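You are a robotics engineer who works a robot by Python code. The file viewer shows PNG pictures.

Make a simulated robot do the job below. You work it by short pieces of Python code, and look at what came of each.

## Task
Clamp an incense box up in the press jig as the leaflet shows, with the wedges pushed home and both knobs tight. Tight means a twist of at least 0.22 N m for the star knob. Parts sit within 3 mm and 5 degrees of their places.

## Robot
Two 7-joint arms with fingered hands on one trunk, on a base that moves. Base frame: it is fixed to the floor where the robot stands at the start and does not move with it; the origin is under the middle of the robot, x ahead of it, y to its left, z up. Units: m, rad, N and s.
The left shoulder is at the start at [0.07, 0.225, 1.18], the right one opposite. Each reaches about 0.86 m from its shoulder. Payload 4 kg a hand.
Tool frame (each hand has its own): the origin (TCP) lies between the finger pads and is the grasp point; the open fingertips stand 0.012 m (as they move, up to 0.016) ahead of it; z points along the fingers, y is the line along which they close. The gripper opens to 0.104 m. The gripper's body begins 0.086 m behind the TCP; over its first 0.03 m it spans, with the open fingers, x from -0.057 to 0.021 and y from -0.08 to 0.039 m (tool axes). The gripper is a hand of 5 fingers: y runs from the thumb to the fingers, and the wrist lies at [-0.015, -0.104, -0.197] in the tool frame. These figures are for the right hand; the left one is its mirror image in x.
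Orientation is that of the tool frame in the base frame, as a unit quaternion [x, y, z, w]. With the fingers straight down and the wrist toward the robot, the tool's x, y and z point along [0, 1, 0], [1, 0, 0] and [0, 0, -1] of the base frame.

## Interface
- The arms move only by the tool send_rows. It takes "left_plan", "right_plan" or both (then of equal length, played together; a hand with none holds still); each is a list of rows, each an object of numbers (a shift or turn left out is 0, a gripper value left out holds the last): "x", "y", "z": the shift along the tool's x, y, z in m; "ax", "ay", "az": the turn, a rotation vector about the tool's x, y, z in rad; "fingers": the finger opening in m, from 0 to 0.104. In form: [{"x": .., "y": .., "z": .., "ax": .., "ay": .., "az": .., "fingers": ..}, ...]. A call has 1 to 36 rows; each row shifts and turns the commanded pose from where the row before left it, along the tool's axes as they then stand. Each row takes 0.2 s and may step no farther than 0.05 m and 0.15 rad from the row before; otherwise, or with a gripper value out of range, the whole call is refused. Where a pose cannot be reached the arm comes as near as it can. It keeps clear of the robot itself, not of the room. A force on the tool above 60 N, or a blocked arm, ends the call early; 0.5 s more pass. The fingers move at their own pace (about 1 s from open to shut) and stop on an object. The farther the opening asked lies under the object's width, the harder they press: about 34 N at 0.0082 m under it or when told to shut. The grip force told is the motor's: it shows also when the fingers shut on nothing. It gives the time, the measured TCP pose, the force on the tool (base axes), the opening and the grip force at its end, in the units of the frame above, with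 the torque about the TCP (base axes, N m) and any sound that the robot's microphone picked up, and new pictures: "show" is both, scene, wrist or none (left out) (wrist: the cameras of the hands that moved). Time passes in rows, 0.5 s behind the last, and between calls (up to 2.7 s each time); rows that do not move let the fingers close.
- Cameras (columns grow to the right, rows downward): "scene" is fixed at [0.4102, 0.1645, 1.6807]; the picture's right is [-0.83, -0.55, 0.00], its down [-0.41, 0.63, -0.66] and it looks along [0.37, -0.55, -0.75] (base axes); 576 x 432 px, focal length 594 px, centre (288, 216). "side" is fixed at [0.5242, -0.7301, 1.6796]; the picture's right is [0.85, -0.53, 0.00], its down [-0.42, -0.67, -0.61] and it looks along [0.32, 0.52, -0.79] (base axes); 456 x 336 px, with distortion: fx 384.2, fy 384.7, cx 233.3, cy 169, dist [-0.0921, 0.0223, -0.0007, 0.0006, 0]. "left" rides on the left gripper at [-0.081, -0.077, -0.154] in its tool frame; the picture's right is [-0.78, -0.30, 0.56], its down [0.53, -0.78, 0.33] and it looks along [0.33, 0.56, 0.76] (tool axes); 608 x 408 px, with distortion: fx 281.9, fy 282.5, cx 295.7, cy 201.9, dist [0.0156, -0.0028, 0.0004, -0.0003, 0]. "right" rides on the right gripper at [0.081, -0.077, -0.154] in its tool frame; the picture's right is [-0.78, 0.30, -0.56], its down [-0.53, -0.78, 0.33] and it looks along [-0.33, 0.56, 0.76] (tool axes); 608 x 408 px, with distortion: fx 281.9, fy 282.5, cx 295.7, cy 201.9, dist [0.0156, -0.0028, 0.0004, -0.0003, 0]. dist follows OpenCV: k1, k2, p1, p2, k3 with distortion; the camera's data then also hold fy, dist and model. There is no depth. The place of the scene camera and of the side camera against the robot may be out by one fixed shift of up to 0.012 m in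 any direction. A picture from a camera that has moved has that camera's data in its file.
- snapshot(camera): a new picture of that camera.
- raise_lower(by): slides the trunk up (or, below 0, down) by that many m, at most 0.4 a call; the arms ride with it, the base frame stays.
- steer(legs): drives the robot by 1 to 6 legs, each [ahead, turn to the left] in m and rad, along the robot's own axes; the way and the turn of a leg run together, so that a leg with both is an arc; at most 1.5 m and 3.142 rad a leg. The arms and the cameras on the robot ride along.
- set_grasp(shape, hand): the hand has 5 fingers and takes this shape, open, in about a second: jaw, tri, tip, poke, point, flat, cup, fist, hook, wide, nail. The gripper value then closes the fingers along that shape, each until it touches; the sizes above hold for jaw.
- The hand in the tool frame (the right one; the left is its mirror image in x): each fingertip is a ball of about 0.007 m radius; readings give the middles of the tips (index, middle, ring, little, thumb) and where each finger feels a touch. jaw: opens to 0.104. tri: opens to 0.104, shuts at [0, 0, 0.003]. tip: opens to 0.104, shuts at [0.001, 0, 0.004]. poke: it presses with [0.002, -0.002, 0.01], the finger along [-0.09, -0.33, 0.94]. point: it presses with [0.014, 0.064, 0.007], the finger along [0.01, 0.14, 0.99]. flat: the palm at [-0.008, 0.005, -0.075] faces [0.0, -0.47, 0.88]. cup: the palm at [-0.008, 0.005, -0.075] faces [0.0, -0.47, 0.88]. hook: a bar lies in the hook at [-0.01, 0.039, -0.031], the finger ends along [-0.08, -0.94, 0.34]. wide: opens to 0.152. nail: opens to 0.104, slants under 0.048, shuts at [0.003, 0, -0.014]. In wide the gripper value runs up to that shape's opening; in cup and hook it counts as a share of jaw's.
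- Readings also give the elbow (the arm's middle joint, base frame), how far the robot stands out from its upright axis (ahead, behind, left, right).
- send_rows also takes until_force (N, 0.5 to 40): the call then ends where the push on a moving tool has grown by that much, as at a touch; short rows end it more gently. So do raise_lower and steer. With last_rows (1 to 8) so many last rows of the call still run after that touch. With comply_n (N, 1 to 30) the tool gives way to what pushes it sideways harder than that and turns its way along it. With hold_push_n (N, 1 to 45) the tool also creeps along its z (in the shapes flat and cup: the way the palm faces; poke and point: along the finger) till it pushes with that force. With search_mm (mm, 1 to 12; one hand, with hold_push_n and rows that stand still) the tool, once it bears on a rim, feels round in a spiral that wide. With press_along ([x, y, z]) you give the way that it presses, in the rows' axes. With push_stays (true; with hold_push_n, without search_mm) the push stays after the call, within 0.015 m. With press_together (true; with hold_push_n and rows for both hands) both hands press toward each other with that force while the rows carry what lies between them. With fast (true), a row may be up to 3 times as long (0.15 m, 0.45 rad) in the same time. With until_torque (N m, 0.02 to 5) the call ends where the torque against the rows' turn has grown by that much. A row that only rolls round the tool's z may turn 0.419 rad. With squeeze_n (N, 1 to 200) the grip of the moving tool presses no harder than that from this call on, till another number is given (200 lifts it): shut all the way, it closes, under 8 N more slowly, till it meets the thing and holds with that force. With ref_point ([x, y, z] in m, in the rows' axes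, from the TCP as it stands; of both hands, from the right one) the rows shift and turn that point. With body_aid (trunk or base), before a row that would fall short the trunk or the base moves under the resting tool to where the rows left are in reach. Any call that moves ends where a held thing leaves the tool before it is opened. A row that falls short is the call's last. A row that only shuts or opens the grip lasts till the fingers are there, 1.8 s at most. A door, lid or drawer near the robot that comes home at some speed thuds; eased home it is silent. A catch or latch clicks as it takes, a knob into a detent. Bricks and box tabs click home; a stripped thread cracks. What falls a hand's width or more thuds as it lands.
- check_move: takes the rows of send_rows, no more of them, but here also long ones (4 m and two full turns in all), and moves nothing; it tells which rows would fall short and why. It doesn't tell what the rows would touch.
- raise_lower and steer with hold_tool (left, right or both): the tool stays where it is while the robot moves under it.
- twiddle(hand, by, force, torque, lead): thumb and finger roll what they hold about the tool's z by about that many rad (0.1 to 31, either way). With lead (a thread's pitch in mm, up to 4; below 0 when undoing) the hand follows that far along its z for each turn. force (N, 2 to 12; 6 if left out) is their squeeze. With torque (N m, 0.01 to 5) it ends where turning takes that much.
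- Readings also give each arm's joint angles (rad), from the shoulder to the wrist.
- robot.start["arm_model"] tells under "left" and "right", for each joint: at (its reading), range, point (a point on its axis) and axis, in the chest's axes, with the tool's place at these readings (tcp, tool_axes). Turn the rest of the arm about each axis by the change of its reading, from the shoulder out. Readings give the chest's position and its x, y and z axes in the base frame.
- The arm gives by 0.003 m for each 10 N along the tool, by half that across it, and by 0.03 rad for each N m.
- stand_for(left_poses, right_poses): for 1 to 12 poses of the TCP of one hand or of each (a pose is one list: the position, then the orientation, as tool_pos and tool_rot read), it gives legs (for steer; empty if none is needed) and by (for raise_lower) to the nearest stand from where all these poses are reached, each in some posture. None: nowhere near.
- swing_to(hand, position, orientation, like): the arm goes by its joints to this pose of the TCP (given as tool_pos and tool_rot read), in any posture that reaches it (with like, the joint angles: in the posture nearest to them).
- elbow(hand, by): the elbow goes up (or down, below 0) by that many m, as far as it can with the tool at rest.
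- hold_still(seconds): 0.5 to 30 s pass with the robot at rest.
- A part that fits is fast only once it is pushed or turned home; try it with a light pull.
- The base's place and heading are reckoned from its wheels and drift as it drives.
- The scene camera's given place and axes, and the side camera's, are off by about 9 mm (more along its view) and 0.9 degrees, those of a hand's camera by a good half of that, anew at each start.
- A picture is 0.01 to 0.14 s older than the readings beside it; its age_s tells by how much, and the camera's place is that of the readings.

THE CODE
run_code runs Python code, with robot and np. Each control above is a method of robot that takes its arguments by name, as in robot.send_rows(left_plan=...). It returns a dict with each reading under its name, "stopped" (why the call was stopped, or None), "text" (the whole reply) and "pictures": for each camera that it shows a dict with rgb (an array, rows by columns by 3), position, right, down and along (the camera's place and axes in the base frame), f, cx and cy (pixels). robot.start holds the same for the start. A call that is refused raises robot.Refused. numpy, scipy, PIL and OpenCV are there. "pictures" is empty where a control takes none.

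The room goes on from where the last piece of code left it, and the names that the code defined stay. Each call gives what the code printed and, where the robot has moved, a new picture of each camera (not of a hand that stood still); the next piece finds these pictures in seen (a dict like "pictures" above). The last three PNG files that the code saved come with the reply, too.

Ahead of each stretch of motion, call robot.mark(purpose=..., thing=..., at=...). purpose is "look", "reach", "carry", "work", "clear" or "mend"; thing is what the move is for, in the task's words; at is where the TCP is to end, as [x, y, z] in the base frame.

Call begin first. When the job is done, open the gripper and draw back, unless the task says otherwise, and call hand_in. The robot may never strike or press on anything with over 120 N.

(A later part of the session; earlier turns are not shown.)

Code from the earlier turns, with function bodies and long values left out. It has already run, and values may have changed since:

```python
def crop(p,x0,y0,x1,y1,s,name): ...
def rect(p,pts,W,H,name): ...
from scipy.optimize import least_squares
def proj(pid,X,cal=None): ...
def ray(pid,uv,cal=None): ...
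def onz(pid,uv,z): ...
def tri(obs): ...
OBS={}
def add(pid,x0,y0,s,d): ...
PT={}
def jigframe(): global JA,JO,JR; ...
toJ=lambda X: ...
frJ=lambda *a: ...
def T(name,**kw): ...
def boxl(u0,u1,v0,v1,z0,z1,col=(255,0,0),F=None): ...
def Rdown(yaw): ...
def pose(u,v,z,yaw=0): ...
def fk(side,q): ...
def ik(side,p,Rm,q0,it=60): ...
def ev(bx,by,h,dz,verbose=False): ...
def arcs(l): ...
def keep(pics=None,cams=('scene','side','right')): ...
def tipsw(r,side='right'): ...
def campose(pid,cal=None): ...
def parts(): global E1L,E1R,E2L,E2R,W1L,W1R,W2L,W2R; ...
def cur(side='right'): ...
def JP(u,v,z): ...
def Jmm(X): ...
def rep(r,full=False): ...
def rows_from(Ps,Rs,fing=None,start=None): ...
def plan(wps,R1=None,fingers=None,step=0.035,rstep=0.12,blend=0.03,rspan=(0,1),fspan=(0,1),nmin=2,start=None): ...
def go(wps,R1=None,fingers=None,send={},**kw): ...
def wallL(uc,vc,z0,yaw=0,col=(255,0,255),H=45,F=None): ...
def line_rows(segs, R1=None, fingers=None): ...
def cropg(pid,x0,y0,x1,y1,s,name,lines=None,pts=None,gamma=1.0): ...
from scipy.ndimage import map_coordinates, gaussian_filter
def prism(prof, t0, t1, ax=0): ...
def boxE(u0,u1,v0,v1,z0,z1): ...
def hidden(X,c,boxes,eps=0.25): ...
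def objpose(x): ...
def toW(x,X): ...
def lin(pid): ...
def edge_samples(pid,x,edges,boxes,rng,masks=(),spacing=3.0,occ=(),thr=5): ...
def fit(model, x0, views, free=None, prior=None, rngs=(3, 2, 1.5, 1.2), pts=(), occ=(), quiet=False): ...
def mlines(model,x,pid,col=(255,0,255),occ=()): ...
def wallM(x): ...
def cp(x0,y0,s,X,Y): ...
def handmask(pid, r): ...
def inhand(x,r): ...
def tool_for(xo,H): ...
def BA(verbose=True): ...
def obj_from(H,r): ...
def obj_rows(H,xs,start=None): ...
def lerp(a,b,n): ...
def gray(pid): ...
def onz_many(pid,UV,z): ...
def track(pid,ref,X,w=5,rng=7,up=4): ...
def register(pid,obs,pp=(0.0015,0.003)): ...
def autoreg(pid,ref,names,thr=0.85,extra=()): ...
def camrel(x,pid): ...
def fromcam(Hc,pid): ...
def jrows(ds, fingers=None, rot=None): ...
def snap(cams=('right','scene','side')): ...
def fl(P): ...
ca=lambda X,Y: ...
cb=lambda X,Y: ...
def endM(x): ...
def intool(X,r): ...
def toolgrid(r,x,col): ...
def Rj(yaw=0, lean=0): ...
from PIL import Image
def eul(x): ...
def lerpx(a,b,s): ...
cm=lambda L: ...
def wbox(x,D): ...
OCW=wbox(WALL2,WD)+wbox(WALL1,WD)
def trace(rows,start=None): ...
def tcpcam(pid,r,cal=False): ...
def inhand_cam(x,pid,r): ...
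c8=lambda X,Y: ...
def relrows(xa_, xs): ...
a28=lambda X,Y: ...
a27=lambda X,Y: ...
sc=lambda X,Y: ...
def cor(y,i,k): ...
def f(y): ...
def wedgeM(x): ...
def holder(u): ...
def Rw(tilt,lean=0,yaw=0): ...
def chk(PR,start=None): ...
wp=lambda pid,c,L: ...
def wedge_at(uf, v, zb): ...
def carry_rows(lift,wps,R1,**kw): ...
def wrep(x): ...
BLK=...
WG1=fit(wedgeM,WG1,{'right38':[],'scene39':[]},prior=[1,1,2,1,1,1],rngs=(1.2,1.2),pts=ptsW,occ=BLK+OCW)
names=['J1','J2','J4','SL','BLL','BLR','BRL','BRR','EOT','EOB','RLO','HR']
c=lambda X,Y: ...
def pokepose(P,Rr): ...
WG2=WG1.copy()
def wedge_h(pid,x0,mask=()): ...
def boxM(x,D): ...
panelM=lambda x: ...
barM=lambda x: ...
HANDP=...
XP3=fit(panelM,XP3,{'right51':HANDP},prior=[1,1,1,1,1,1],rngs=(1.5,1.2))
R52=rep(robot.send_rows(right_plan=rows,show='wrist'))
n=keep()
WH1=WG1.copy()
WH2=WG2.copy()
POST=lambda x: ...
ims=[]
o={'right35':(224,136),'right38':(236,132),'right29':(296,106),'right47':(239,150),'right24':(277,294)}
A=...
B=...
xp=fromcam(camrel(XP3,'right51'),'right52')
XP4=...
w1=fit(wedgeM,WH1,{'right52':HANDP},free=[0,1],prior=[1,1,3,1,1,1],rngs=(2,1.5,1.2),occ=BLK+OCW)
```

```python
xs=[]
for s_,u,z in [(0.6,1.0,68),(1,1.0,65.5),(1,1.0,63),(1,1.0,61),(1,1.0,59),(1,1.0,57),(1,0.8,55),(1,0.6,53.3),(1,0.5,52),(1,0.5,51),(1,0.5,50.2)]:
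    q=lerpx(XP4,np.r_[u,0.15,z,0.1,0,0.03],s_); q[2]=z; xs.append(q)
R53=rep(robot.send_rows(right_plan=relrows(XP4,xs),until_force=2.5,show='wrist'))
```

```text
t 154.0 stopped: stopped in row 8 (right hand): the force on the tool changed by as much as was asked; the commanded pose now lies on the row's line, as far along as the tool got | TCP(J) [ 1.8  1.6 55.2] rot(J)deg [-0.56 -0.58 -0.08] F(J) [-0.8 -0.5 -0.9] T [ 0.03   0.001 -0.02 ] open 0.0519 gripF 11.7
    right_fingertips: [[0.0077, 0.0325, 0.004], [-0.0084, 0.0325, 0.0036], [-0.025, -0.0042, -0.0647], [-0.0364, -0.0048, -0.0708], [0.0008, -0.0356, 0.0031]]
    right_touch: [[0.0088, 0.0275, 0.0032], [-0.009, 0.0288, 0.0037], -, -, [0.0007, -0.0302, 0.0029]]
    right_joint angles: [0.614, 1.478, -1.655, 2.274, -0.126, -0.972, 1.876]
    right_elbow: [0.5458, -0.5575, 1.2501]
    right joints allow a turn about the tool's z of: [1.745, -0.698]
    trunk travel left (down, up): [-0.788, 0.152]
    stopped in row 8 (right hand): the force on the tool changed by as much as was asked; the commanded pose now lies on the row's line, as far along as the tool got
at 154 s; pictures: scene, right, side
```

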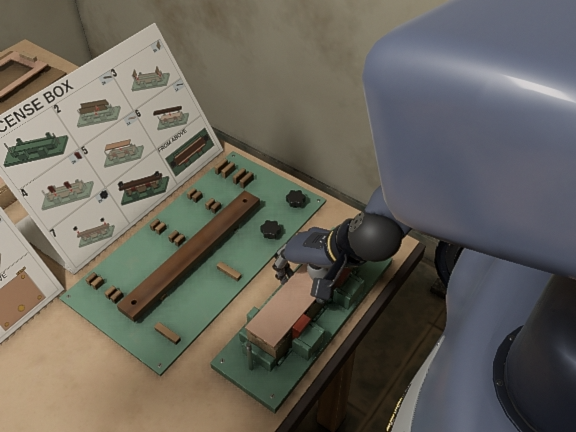

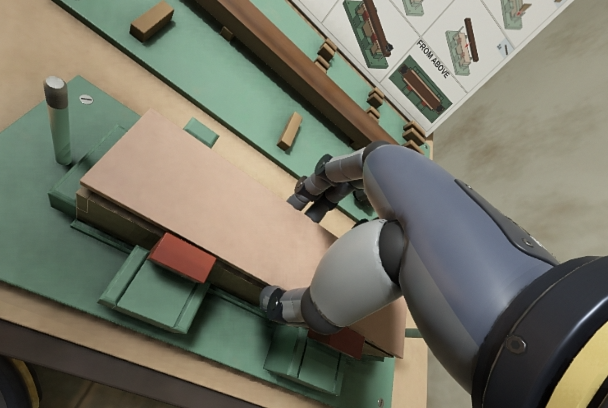

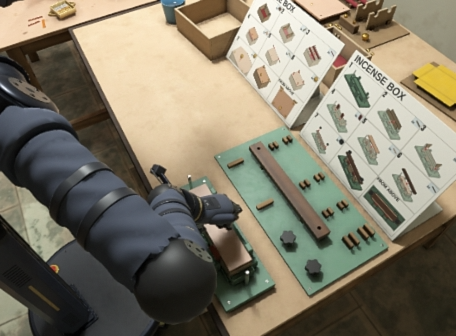

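```python
n=keep(); print(n)
autoreg('right53','right52',['J1','J4','SL','BRL','EOT','EOB','RLO'],thr=0.8)
xp=fromcam(camrel(XP4,'right52'),'right53'); print(xp)
msc=lambda pid,r:[handmask(pid,r),[(305,260),(345,260),(345,305),(305,305)]]
msi=lambda pid,r:[handmask(pid,r),[(100,150),(215,190),(215,300),(100,300)]]
WOC=[(-43.5,-29,45.5,75.5,30,56.5),(-43.5,-29,-74.5,-44.5,30,56.5),(31.2,45,80,100,0,56),(31.2,45,-100,-80,0,56)]
XP5=fit(panelM,xp,{'right53':HANDP,'scene53':msc('scene53',R53),'side53':msi('side53',R53)},prior=[1,1,1,1,1,1],rngs=(2,1.5,1.2),occ=WOC)
print(np.round(Jmm(toW(XP5,[(-28.85,60,-4.8),(-28.85,-60,-4.8),(28.85,90,-4.8),(28.85,-90,-4.8)])),1))
cropg('right53',40,90,260,310,5.5,'a.png',lines=mlines(panelM,XP5,'right53',occ=WOC),gamma=0.7)
cropg('right53',250,270,420,400,7,'b.png',gamma=0.6)
cropg('right53',40,90,260,310,5.5,'c.png',gamma=0.7)
```

```text
kept ['scene53', 'side53', 'right53']
53
[('J1', 0.95), ('SL', 0.94), ('BRL', 0.91), ('EOT', 0.99), ('EOB', 0.99), ('RLO', 0.95)]
reg right53 shift(J,mm) [-0.4 -0.   0.5] rot mrad [ 0.7  0.2 -0.3] res [0.1 0.1 0.1 0.2 0.2 0.4]
[ 1.4726  0.1915 56.1735  0.3071  0.1037  0.2366]
fit [ 1.28  0.12 56.33  0.38 -0.07 -0.53] 
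   sd [0.09 0.11 0.18 0.17 0.26 0.06] {'right53': 216, 'scene53': 65, 'side53': 40} med res px 0.12
[[-27.   60.4  51.9]
 [-28.1 -59.6  51.1]
 [ 31.   89.9  52.2]
 [ 29.3 -90.1  51. ]]
at 154 s; pictures: a.png, b.png, c.png
```

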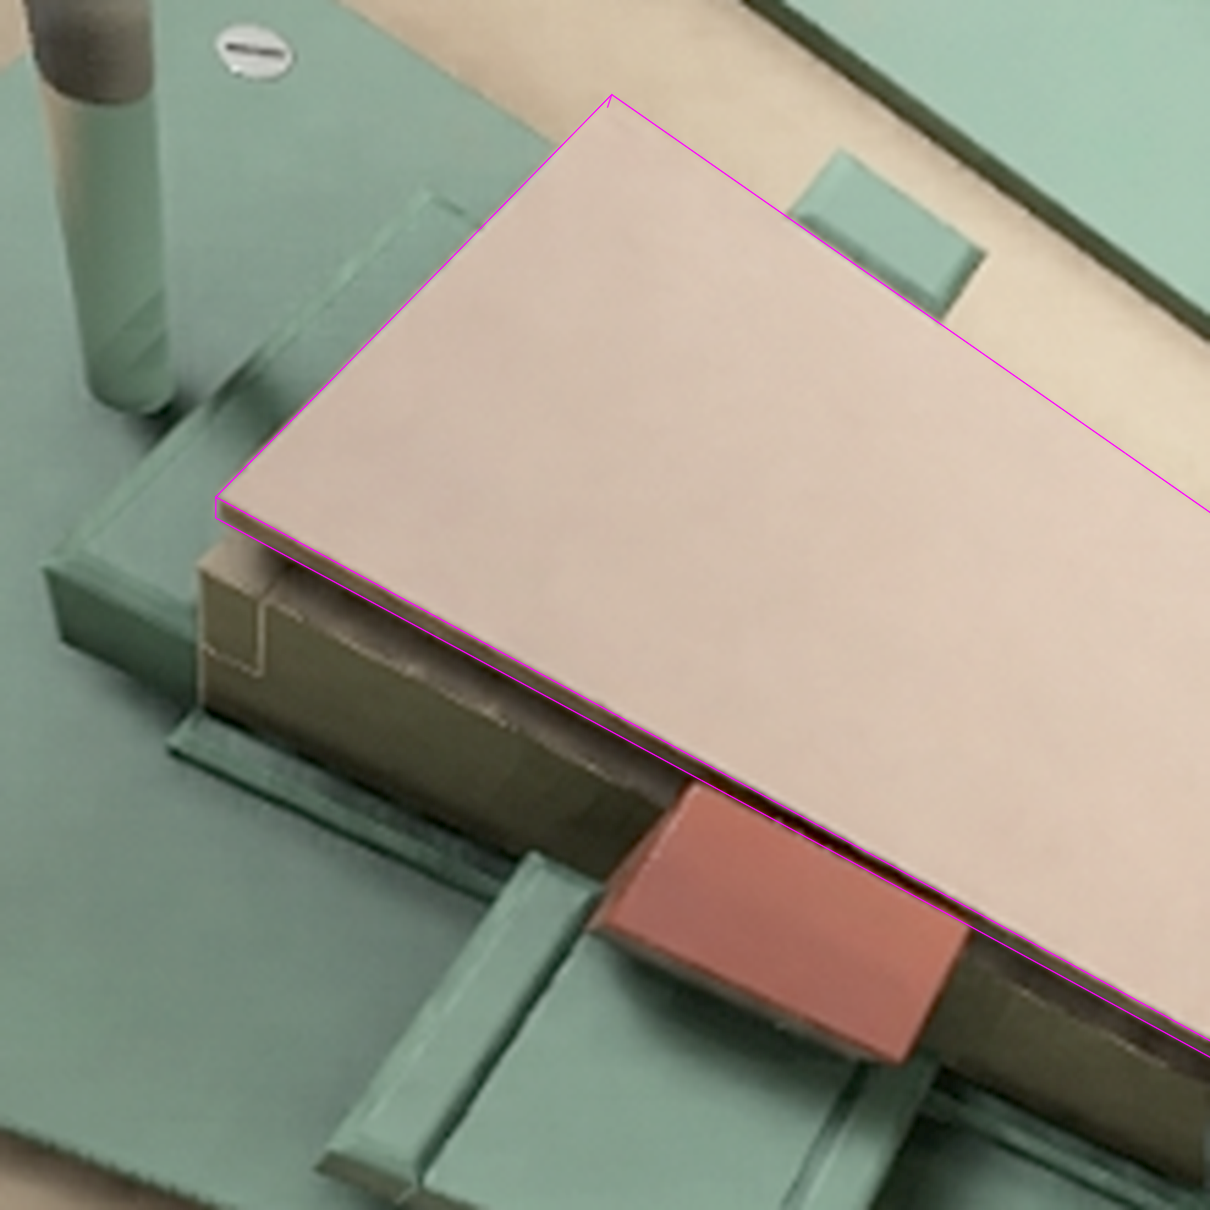

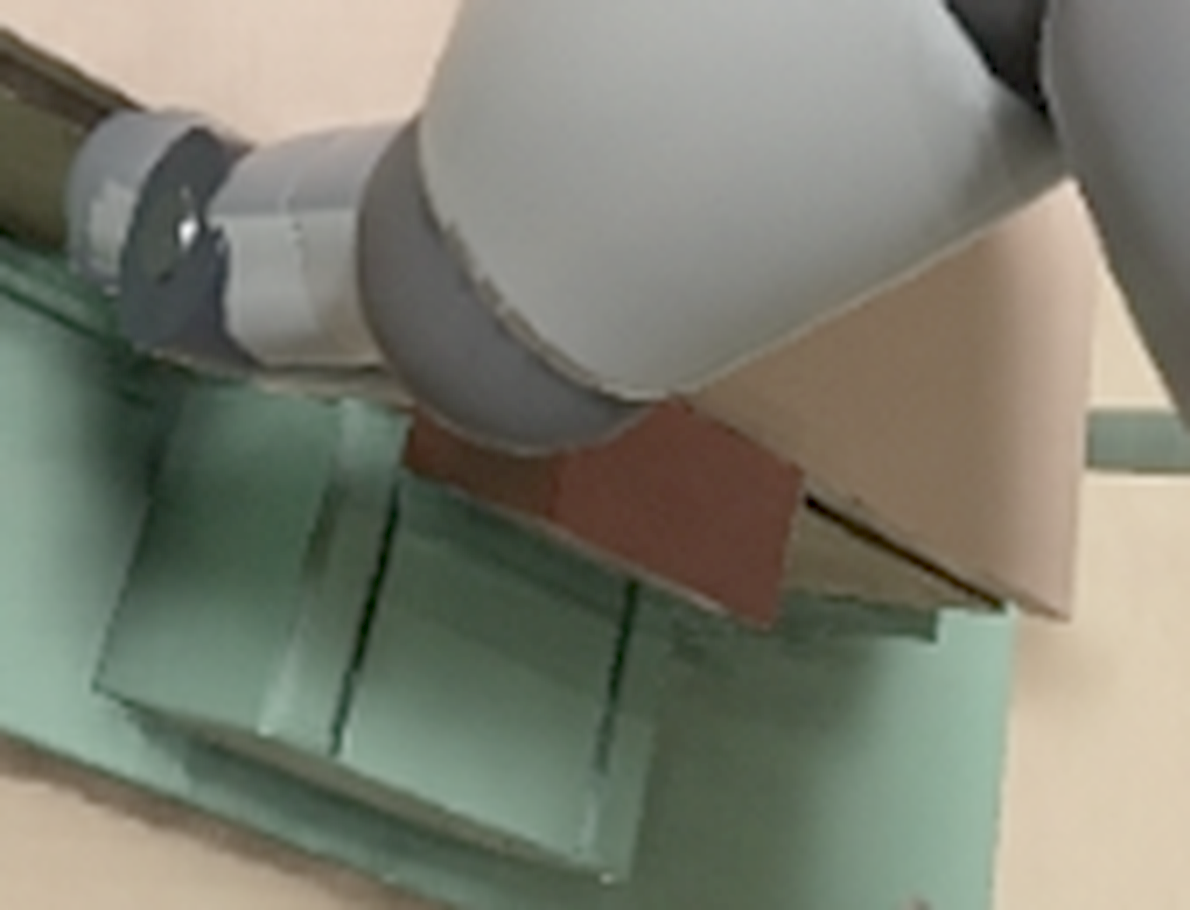

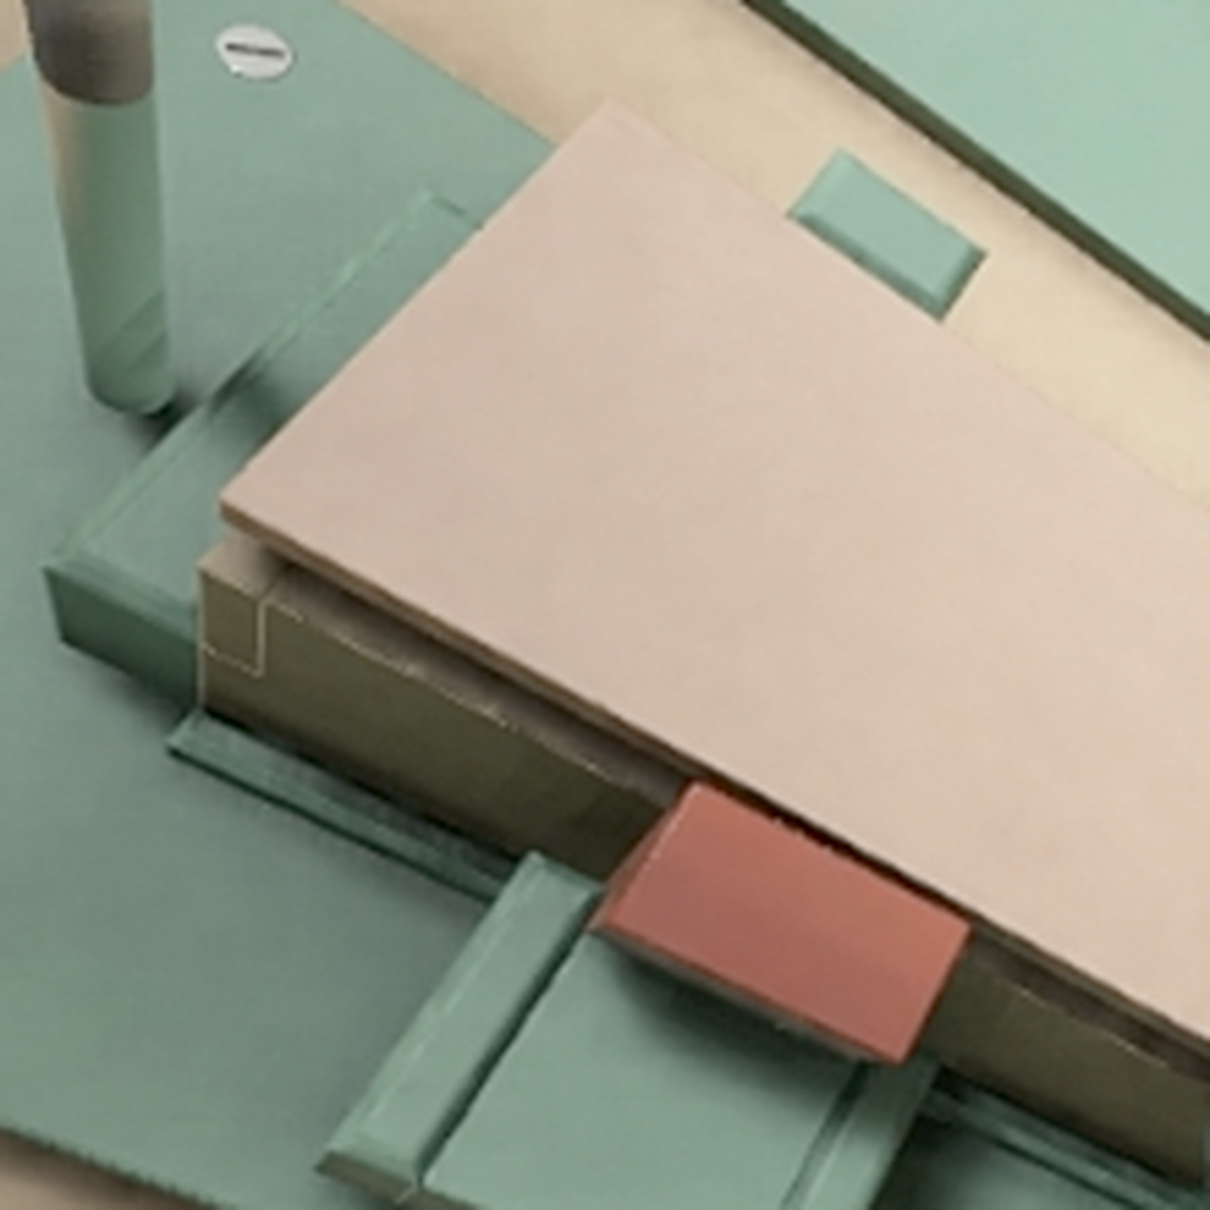

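```python
xs=[]
for s_,z in [(0.6,55.3),(1,54),(1,52.7),(1,51.6),(1,50.8),(1,50.2)]:
    q=lerpx(XP5,np.r_[0.3,0.1,z,0.15,0,-0.1],s_); q[2]=z; xs.append(q)
R54=rep(robot.send_rows(right_plan=relrows(XP5,xs),until_force=4,show='wrist'))
n=keep(R54['pictures']); print(n)
autoreg('right54','right53',['J1','J4','SL','BRL','EOT','EOB','RLO'],thr=0.8)
xp=fromcam(camrel(XP5,'right53'),'right54'); print(xp)
XP6=fit(panelM,xp,{'right54':HANDP},prior=[1,1,1,1,1,1],rngs=(2,1.5,1.2),occ=WOC)
cropg('right54',40,90,260,310,5.5,'c.png',gamma=0.7)
cropg('right54',250,270,420,400,7,'b.png',gamma=0.6)
```

```text
t 155.4 stopped: None | TCP(J) [ 2.   1.1 50.8] rot(J)deg [-0.56 -0.58 -0.08] F(J) [-0.6  0.1  0.4] T [0.018 0.051 0.   ] open 0.0518 gripF 11.6
    right_fingertips: [[0.0077, 0.0325, 0.004], [-0.0084, 0.0325, 0.0036], [-0.025, -0.0042, -0.0647], [-0.0364, -0.0048, -0.0708], [0.0, -0.0354, 0.003]]
    right_touch: [[0.0081, 0.0285, 0.0042], [-0.0095, 0.0286, 0.0035], -, -, [-0.0005, -0.0293, 0.0028]]
    right_joint angles: [0.606, 1.47, -1.656, 2.26, -0.136, -0.969, 1.887]
    right_elbow: [0.55, -0.5587, 1.248]
    right joints allow a turn about the tool's z of: [1.745, -0.698]
    trunk travel left (down, up): [-0.788, 0.152]
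kept ['right54']
54
[('J1', 0.95), ('SL', 0.94), ('BRL', 0.92), ('EOT', 0.98), ('EOB', 1.0), ('RLO', 0.95)]
reg right54 shift(J,mm) [-0.7  0.6  0.5] rot mrad [ 1.8  1.9 -0.5] res [0.1 0.3 0.1 0.7 0.2 0.2]
[ 0.4939  0.2078 51.7218  0.3189 -0.0514 -0.5558]
fit [ 0.33 -0.03 51.74  0.08  0.08 -0.17] 
   sd [0.13 0.16 0.24 0.24 0.38 0.09] {'right54': 184} med res px 0.09
at 156 s; pictures: scene, right, side, c.png, b.png
```

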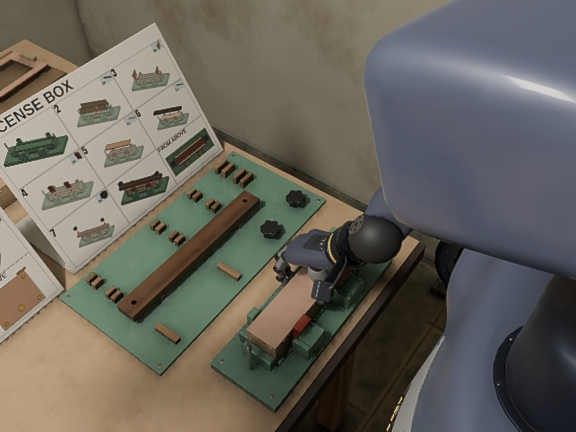

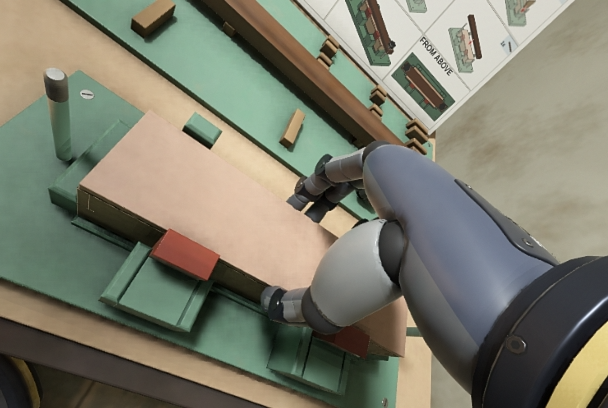

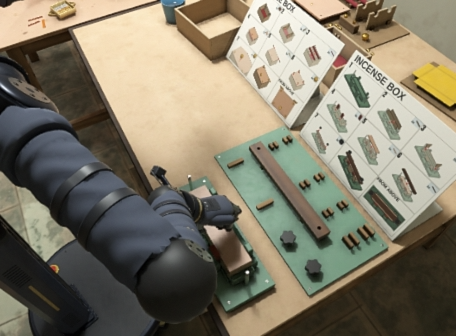

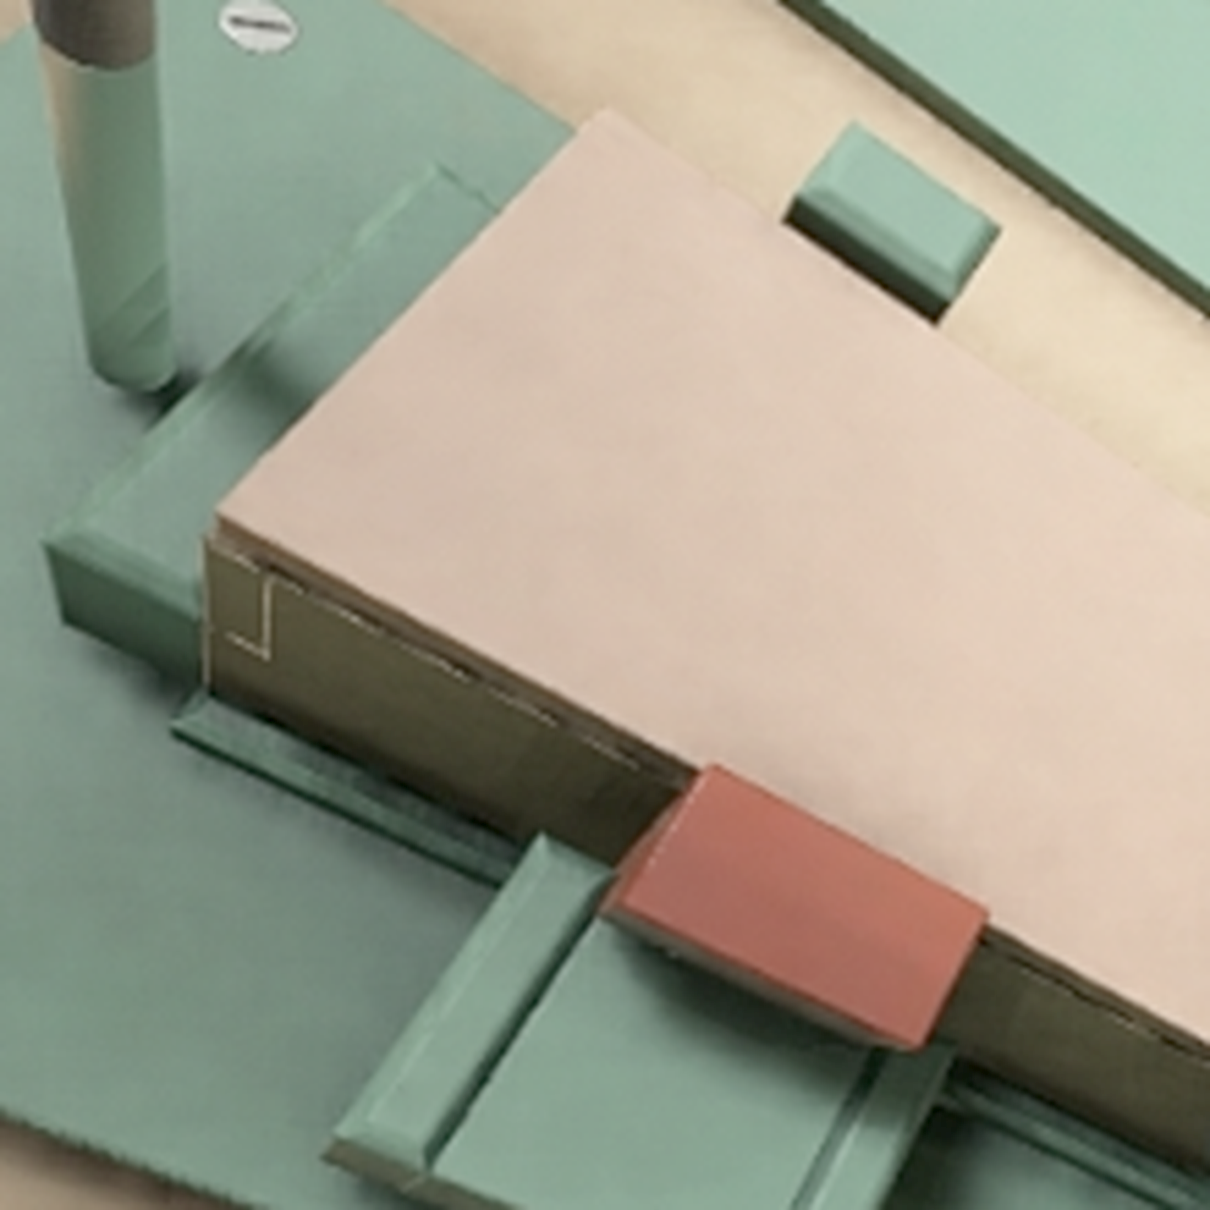

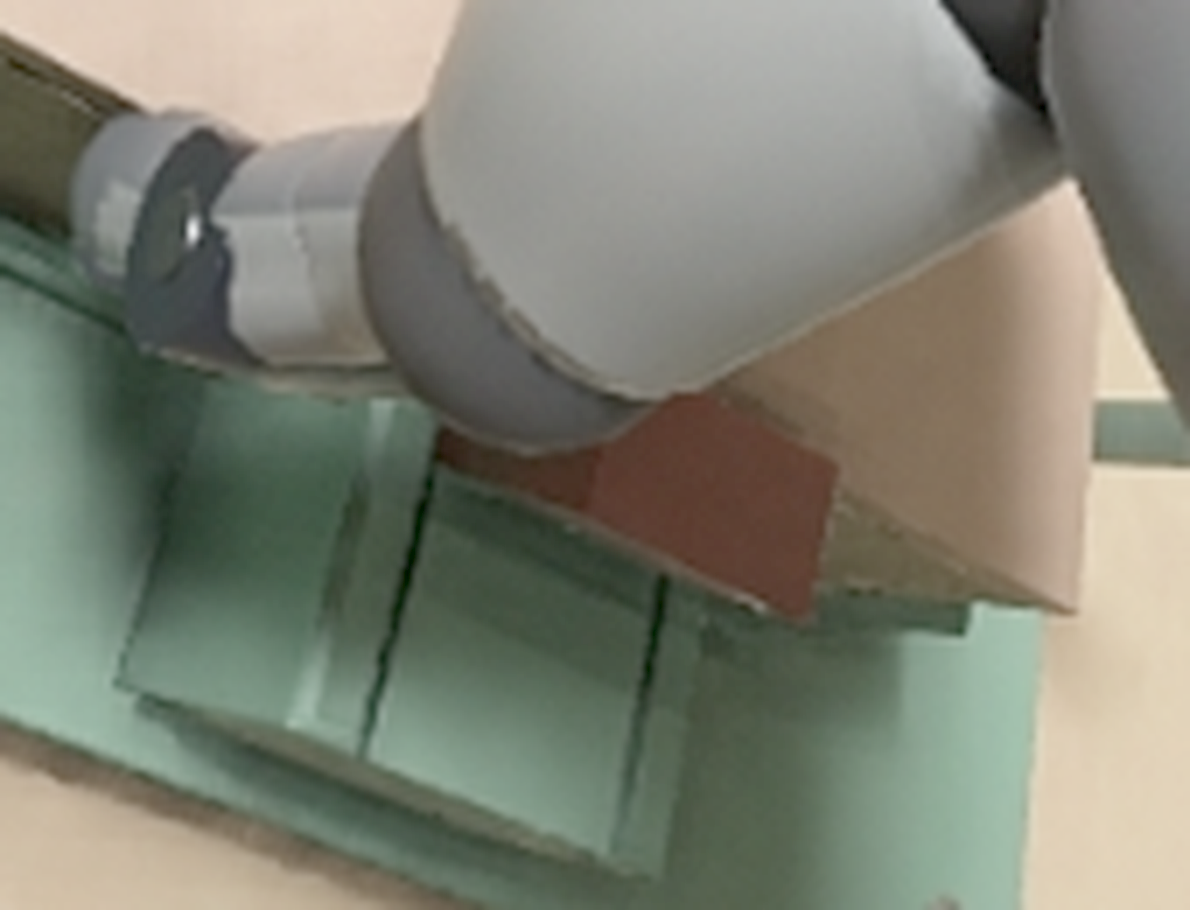

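```python
n=keep()
BD=[39.9,339.5,17.7]
XB=fit(barM,np.r_[228.7,30.1,20.1,0,0,-0.35],{'scene55':[],'side55':[],'right54':HANDP},prior=[1,1,.5,.1,.5,1],rngs=(2,1.5,1.2))
p,R=cur()
r=rep(robot.send_rows(right_plan=jrows([(0,0.2,-0.9)])))
robot.mark(purpose='clear',thing='panel',at=[float(v) for v in p+[0,0,0.025]])
r=rep(robot.send_rows(right_plan=[{'fingers':0.068},{}]+jrows([(0,0,5),(0,0,10),(1,0,10)])))
Rg=Rw(1,0,XB[5]); Pg=JP(XB[0]+0.5,XB[1]+0.3,16.3); Ph=Pg+[0,0,0.028]
robot.mark(purpose='reach',thing='bar',at=[float(v) for v in Pg])
R56=go([JP(20,2,84),JP(170,24,75),Ph],Rg,fingers=0.052,step=0.036,blend=0.04,fspan=(0.3,1))
```

```text
kept ['scene55', 'side55', 'right55']
fit [228.51  30.31  20.75  -0.1   -0.04  -0.59] 
   sd [0.12 0.25 0.1  0.07 0.12 0.07] {'scene55': 145, 'side55': 96, 'right54': 198} med res px 0.07
t 155.9 stopped: None | TCP(J) [ 1.9  1.3 50.3] rot(J)deg [-0.56 -0.58 -0.08] F(J) [-1.9 -0.4  2.4] T [-0.001  0.02  -0.03 ] open 0.0516 gripF 11.7
    right_fingertips: [[0.0077, 0.0325, 0.004], [-0.0084, 0.0325, 0.0036], [-0.025, -0.0042, -0.0647], [-0.0364, -0.0048, -0.0708], [0.0, -0.0354, 0.003]]
    right_touch: [[0.0082, 0.028, 0.0041], [-0.0085, 0.0278, 0.004], -, -, [-0.0004, -0.0301, 0.003]]
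    right_joint angles: [0.606, 1.468, -1.656, 2.26, -0.138, -0.972, 1.888]
    right_elbow: [0.5464, -0.5608, 1.2476]
    right joints allow a turn about the tool's z of: [1.745, -0.698]
    trunk travel left (down, up): [-0.788, 0.152]
t 158.1 stopped: None | TCP(J) [ 2.6  2.2 72.5] rot(J)deg [-0.56 -0.58  0.56] F(J) [0.1 0.4 0. ] T [ 0.02  -0.009  0.02 ] open 0.0683 gripF 0.1
    right_fingertips: [[0.0085, 0.0409, 0.0042], [-0.0078, 0.0407, 0.0045], [-0.0254, -0.0059, -0.0553], [-0.0371, -0.0082, -0.0615], [0.0007, -0.0422, 0.0028]]
    right_joint angles: [0.625, 1.524, -1.63, 2.321, -0.087, -0.969, 1.84]
    right_elbow: [0.5383, -0.5622, 1.2639]
    right joints allow a turn about the tool's z of: [1.745, -0.698]
    trunk travel left (down, up): [-0.788, 0.152]
t 160.6 stopped: None | TCP(J) [230.2  29.7  47.7] rot(J)deg [-0.46 -1.14 -1.06] F(J) [-0.1  1.2  0.9] T [0.01 0.   0.02] open 0.0521 gripF 0.1
    right_fingertips: [[0.0091, 0.0332, 0.0043], [-0.0083, 0.0343, 0.0042], [-0.0254, -0.0059, -0.0553], [-0.0371, -0.0082, -0.0615], [-0.0007, -0.0339, 0.003]]
    right_joint angles: [0.89, 1.1, -1.466, 1.613, 0.475, -0.777, 1.33]
    right_elbow: [0.6384, -0.4944, 1.1933]
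    right joints allow a turn about the tool's z of: [2.618, -0.524]
    trunk travel left (down, up): [-0.788, 0.152]
at 161 s; pictures: scene, right, side
```

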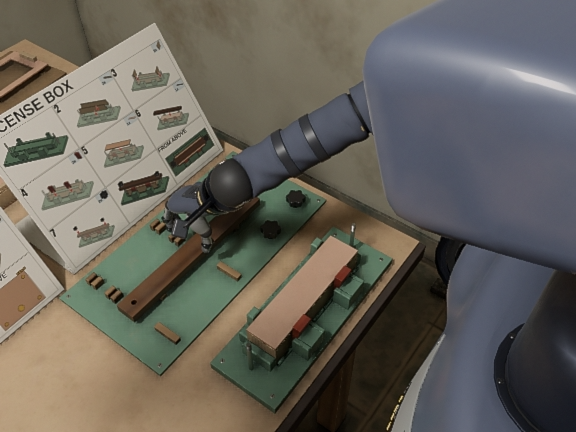

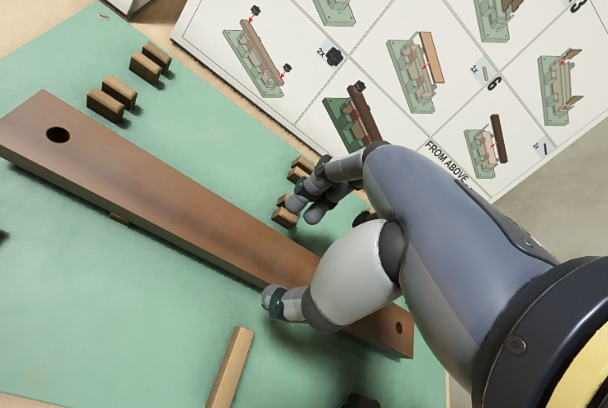

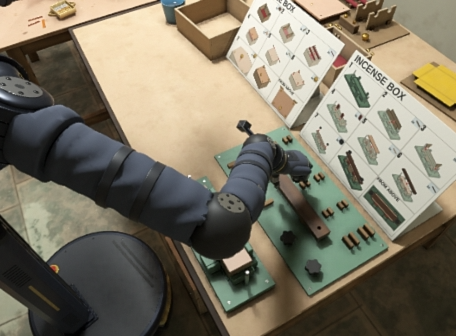

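```python
n=keep(); print(n)
XPF=fit(panelM,np.r_[0.3,0,50.8,0,0,0],{'scene56':[],'side56':[[(100,100),(255,190),(252,247),(200,262),(100,250)]]},prior=[1,1,1,.3,1,1],rngs=(2,1.5,1.2),occ=WOC)
autoreg('right56','right49',['T1'],thr=0.8)
XB2=fit(barM,np.r_[XB,BD],{'right56':HANDP,'scene55':[],'side55':[],'right54':HANDP},prior=[1,1,.5,.1,.5,1,.3,.5,.5],rngs=(2,1.5,1.2))
def holefit(pid,P,z,r0=5.0):
    # dark ellipse of a hole on the plane z (J, mm)
    o=np.arange(-9,9.01,0.1); U,V=np.meshgrid(o,o); c=Jmm(P)
    X=JO+np.stack([(U+c[0]).ravel(),(V+c[1]).ravel(),np.full(U.size,z)],1)@JR.T/1000
    q=proj(pid,X)-0.5; im=map_coordinates(gray(pid),[q[:,1],q[:,0]],order=3).reshape(U.shape)
    cx=cy=0.;r=r0
    for it in range(4):
        E=[]
        for a in np.arange(0,6.283,0.1):
            s=np.arange(r-2,r+2.01,0.1); pr=map_coordinates(im,[(cy+s*np.sin(a)+9)*10,(cx+s*np.cos(a)+9)*10],order=1,mode='nearest'); g_=pr[4:]-pr[:-4]; k=np.argmax(g_); E.append((cx+s[k+2]*np.cos(a),cy+s[k+2]*np.sin(a)))
        E=np.array(E); so=least_squares(lambda y:np.hypot(E[:,0]-y[0],E[:,1]-y[1])-y[2],[cx,cy,r],loss='cauchy',f_scale=0.15); cx,cy,r=so.x
    return np.round([c[0]+cx,c[1]+cy,r],2)
for pid,s in (('right56',1),('right56',-1),('right49',1),('right39',-1),('right40',-1)):
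    P=toW(XB2,(0,s*147.9,0))[0] if pid=='right56' else PT['HL' if s>0 else 'HR']
    print(pid,s,holefit(pid,P,XB2[2]),np.round(Jmm(P),1))
cropg('right56',0,80,130,190,9,'a.png',lines=mlines(barM,XB2,'right56'),gamma=0.7)
cropg('right54',30,55,90,175,9,'b.png',gamma=0.7)
def wid(pid,P,uv1,uv2):
    t_,Rc=campose(pid); r1=ray(pid,np.array(uv1,float)); r2=ray(pid,np.array(uv2,float)); return r1,r2
```

```text
kept ['scene56', 'side56', 'right56']
56
fit [ 0.71 -0.5  51.25 -0.15 -0.85 -0.14] 
   sd [0.24 0.32 0.59 0.17 0.51 0.1 ] {'scene56': 118, 'side56': 28} med res px 0.19
[('T1', 0.86)]
reg right56 shift(J,mm) [ 0.4 -1.  -0.2] rot mrad [-0.6  1.2  0.3] res [0.]
fit [229.22  30.38  20.25  -0.2   -0.17  -0.74  39.62 339.06  17.66] 
   sd [0.05 0.25 0.07 0.04 0.12 0.03 0.06 0.49 0.1 ] {'right56': 343, 'scene55': 147, 'side55': 96, 'right54': 200} med res px 0.11
right56 1 [230.82 177.9    5.05] [231.1 178.3  19.7]
right56 -1 [ 227.41 -116.85    4.85] [ 227.3 -117.5   20.8]
right49 1 [227.91 177.82   4.9 ] [227.9 178.   20.2]
right39 -1 [ 228.05 -119.37    4.97] [ 227.8 -117.6   20.2]
right40 -1 [ 226.88 -116.3     4.93] [ 227.8 -117.6   20.2]
at 161 s; pictures: a.png, b.png
```

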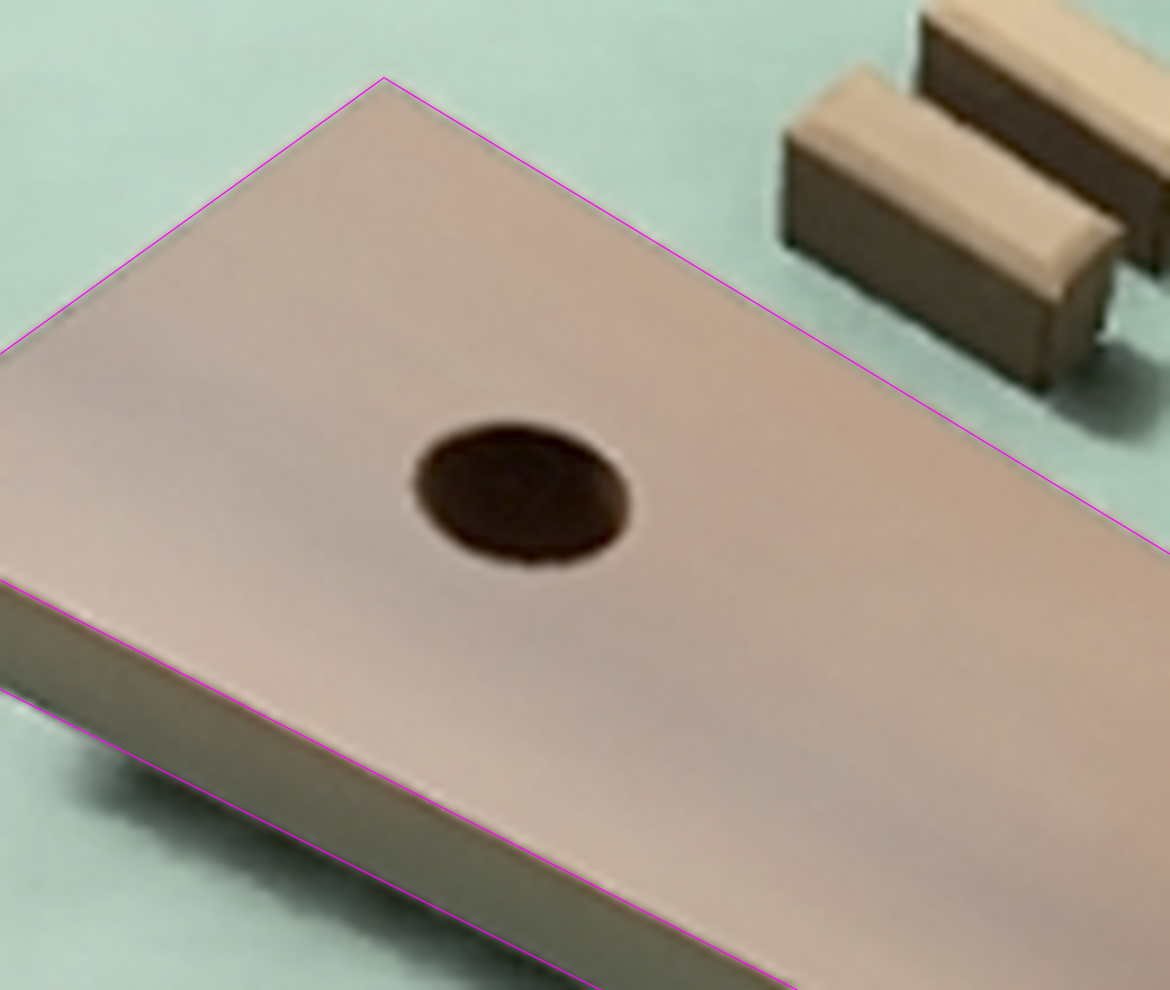

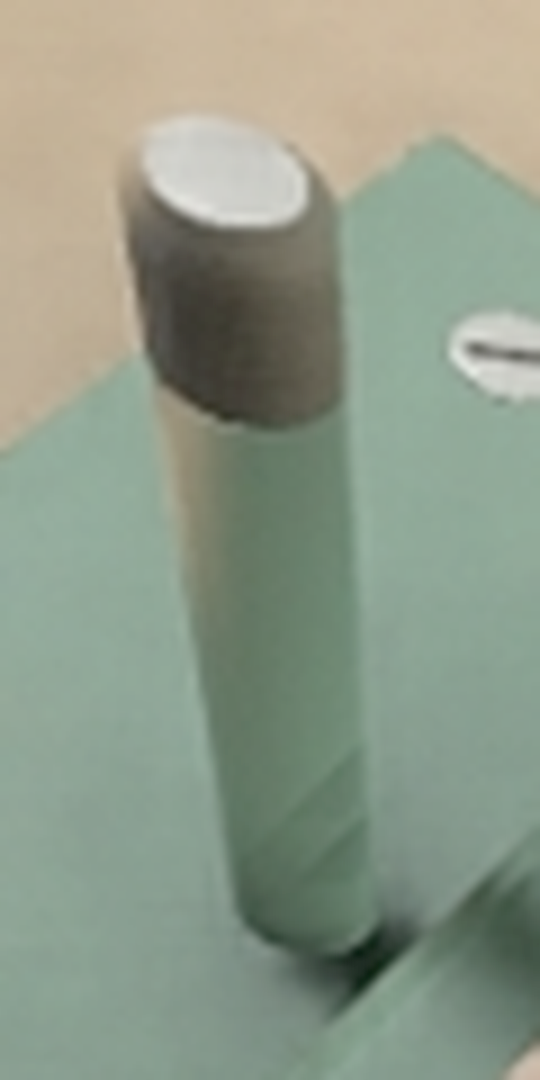

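```python
BD=[39.7,339.3,17.7]
XB2=XB2[:6]
tc=Jmm(tcpcam('right56',R56,True)); print(tc)
d=np.array([XB2[0]+0.2,XB2[1]+0.0,16.6])-tc; print(d)
rows=jrows([d*[0.5,0.5,0.12],d*[0.4,0.4,0.25],d*[0.1,0.1,0.3],d*[0,0,0.22],d*[0,0,0.11]],fingers=0.050)+[{'fingers':0.040},{'fingers':0.0}]
R57=rep(robot.send_rows(right_plan=rows,squeeze_n=22))
print(np.round(Jmm(tipsw(R57)),1))
```

```text
[230.2339  29.7587  47.3925]
[ -0.8103   0.6255 -30.7925]
t 163.4 stopped: None | TCP(J) [229.3  30.   14.7] rot(J)deg [-0.38 -1.06 -1.06] F(J) [0.6 0.2 0.6] T [-0.021  0.029  0.01 ] open 0.0335 gripF 21.8
    right_mean force: [0.28, 0.15, 0.16]
    right_fingertips: [[0.0079, 0.025, 0.0041], [-0.0092, 0.0258, 0.0037], [-0.025, -0.0066, -0.0603], [-0.0356, -0.0072, -0.0658], [0.0012, -0.0236, 0.0025]]
    right_touch: [[0.0081, 0.0211, 0.0051], [-0.009, 0.0204, 0.0039], -, -, [-0.0006, -0.0199, 0.003]]
    right_joint angles: [0.833, 1.049, -1.461, 1.532, 0.412, -0.726, 1.37]
    right_elbow: [0.6412, -0.4841, 1.1758]
    right joints allow a turn about the tool's z of: [2.443, -0.524]
    trunk travel left (down, up): [-0.788, 0.152]
[[254.5  37.5  11. ]
 [255.   20.4  11.6]
 [221.1   5.6  75.1]
 [220.2  -5.   80.6]
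 [205.7  31.7  11.8]]
at 163 s; pictures: scene, right, side
```

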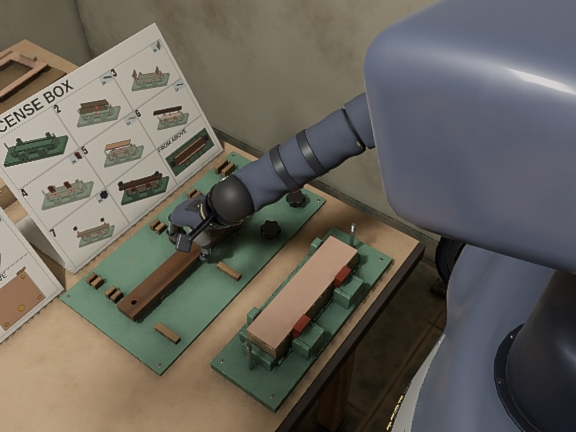

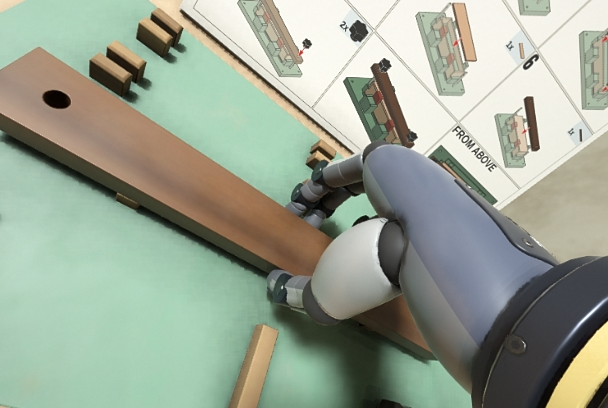

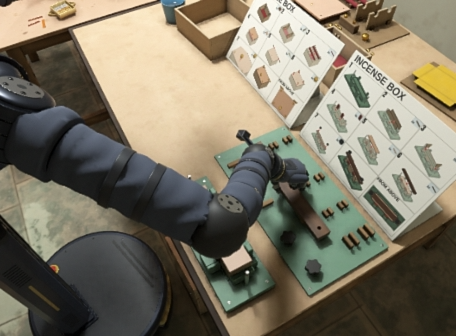

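```python
n=keep(); print(n)
HANDB=[[(280,195),(320,145),(380,135),(608,260),(608,408),(470,408),(440,362),(425,330),(395,305),(335,335),(262,322),(258,265),(300,265),(315,240),(335,235),(285,225)]]
XB3=fit(barM,XB2,{'right57':HANDB},free=[0,1,2,5],prior=[2,2,1,.3,1,2],rngs=(4,3,2,1.5,1.2))
XB3=fit(barM,XB3,{'right57':HANDB,'scene57':[handmask('scene57',R57),[(165,150),(330,100),(370,180),(215,265),(170,260)]],'side57':[handmask('side57',R57),[(100,100),(290,120),(290,200),(240,250),(100,250)]]},prior=[1,1,1,.3,1,1],rngs=(1.5,1.2))
cropg('right57',0,30,450,380,2.8,'a.png',lines=mlines(barM,XB3,'right57'),gamma=0.7)
print(holefit('right57',toW(XB3,(0,147.9,0))[0],XB3[2]),Jmm(toW(XB3,(0,147.9,0))[0]))
Hb=inhand_cam(XB3,'right57',R57); print(Hb[0]*1000)
xh=np.r_[0,0,101,0,0,0]
Ph,Rh=tool_for(xh,Hb); print(Jmm(Ph))
rows=carry_rows([2,5,8],[JP(222,28,90),JP(90,4,114),JP(12,0,112),Ph],Rh,step=0.028,blend=0.045,rspan=(0.2,0.8))
for p_,R_ in trace(rows): print(np.round(Jmm(p_)),end='; ')
print(len(rows),robot.check_move(right_plan=rows+jrows([(0,0,-35)]))['text'][:100])
robot.mark(purpose='carry',thing='bar',at=[float(v) for v in Ph-np.array([0,0,0.032])])
R58=rep(robot.send_rows(right_plan=rows))
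```

```text
kept ['scene57', 'side57', 'right57']
57
fit [229.49  31.05  19.73  -0.2   -0.17  -0.71] 
   sd [0.06 0.08 0.13 0.01] {'right57': 357} med res px 0.11
fit [229.66  30.64  19.32   0.18   0.1   -0.55] 
   sd [0.08 0.11 0.19 0.09 0.09 0.04] {'right57': 349, 'scene57': 68, 'side57': 39} med res px 0.08
[231.27 178.74   5.09] [231.0818 178.5297  19.771 ]
[ 0.1713  0.8017 -4.0898]
[-0.7198 -0.2043 96.8965]
[229.  30.  17.]; [229.  30.  22.]; [229.  30.  30.]; [228.  30.  41.]; [225.  29.  56.]; [217.  27.  75.]; [198.  24.  92.]; [173.  19.  99.]; [147.  14. 104.]; [121.  10. 108.]; [ 95.   6. 111.]; [ 68.   3. 113.]; [ 43.   2. 113.]; [ 22.   1. 110.]; [  8.   0. 105.]; [ 1. -0. 99.]; [-1. -0. 97.]; 17 every row is in reach
right fingertips at the last pose, as now bent (base frame): [[0.74, -0.318, 0
t 167.2 stopped: None | TCP(J) [-2.1 -0.3 96.1] rot(J)deg [-0.54 -1.23 -0.65] F(J) [ 0.1 -0.3 -2.3] T [0.01 0.   0.02] open 0.0326 gripF 21.9
    right_fingertips: [[0.0079, 0.025, 0.0041], [-0.0091, 0.0253, 0.0036], [-0.0251, -0.0053, -0.0655], [-0.037, -0.0055, -0.0703], [0.0012, -0.0236, 0.0025]]
    right_touch: [[0.0076, 0.0209, 0.0038], [-0.0091, 0.021, 0.0035], -, -, [0.0004, -0.0194, 0.0027]]
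    right_joint angles: [0.628, 1.588, -1.602, 2.398, -0.059, -0.99, 1.829]
    right_elbow: [0.5264, -0.5653, 1.2781]
    right joints allow a turn about the tool's z of: [1.571, -0.698]
    trunk travel left (down, up): [-0.788, 0.152]
at 167 s; pictures: scene, right, side, a.png
```

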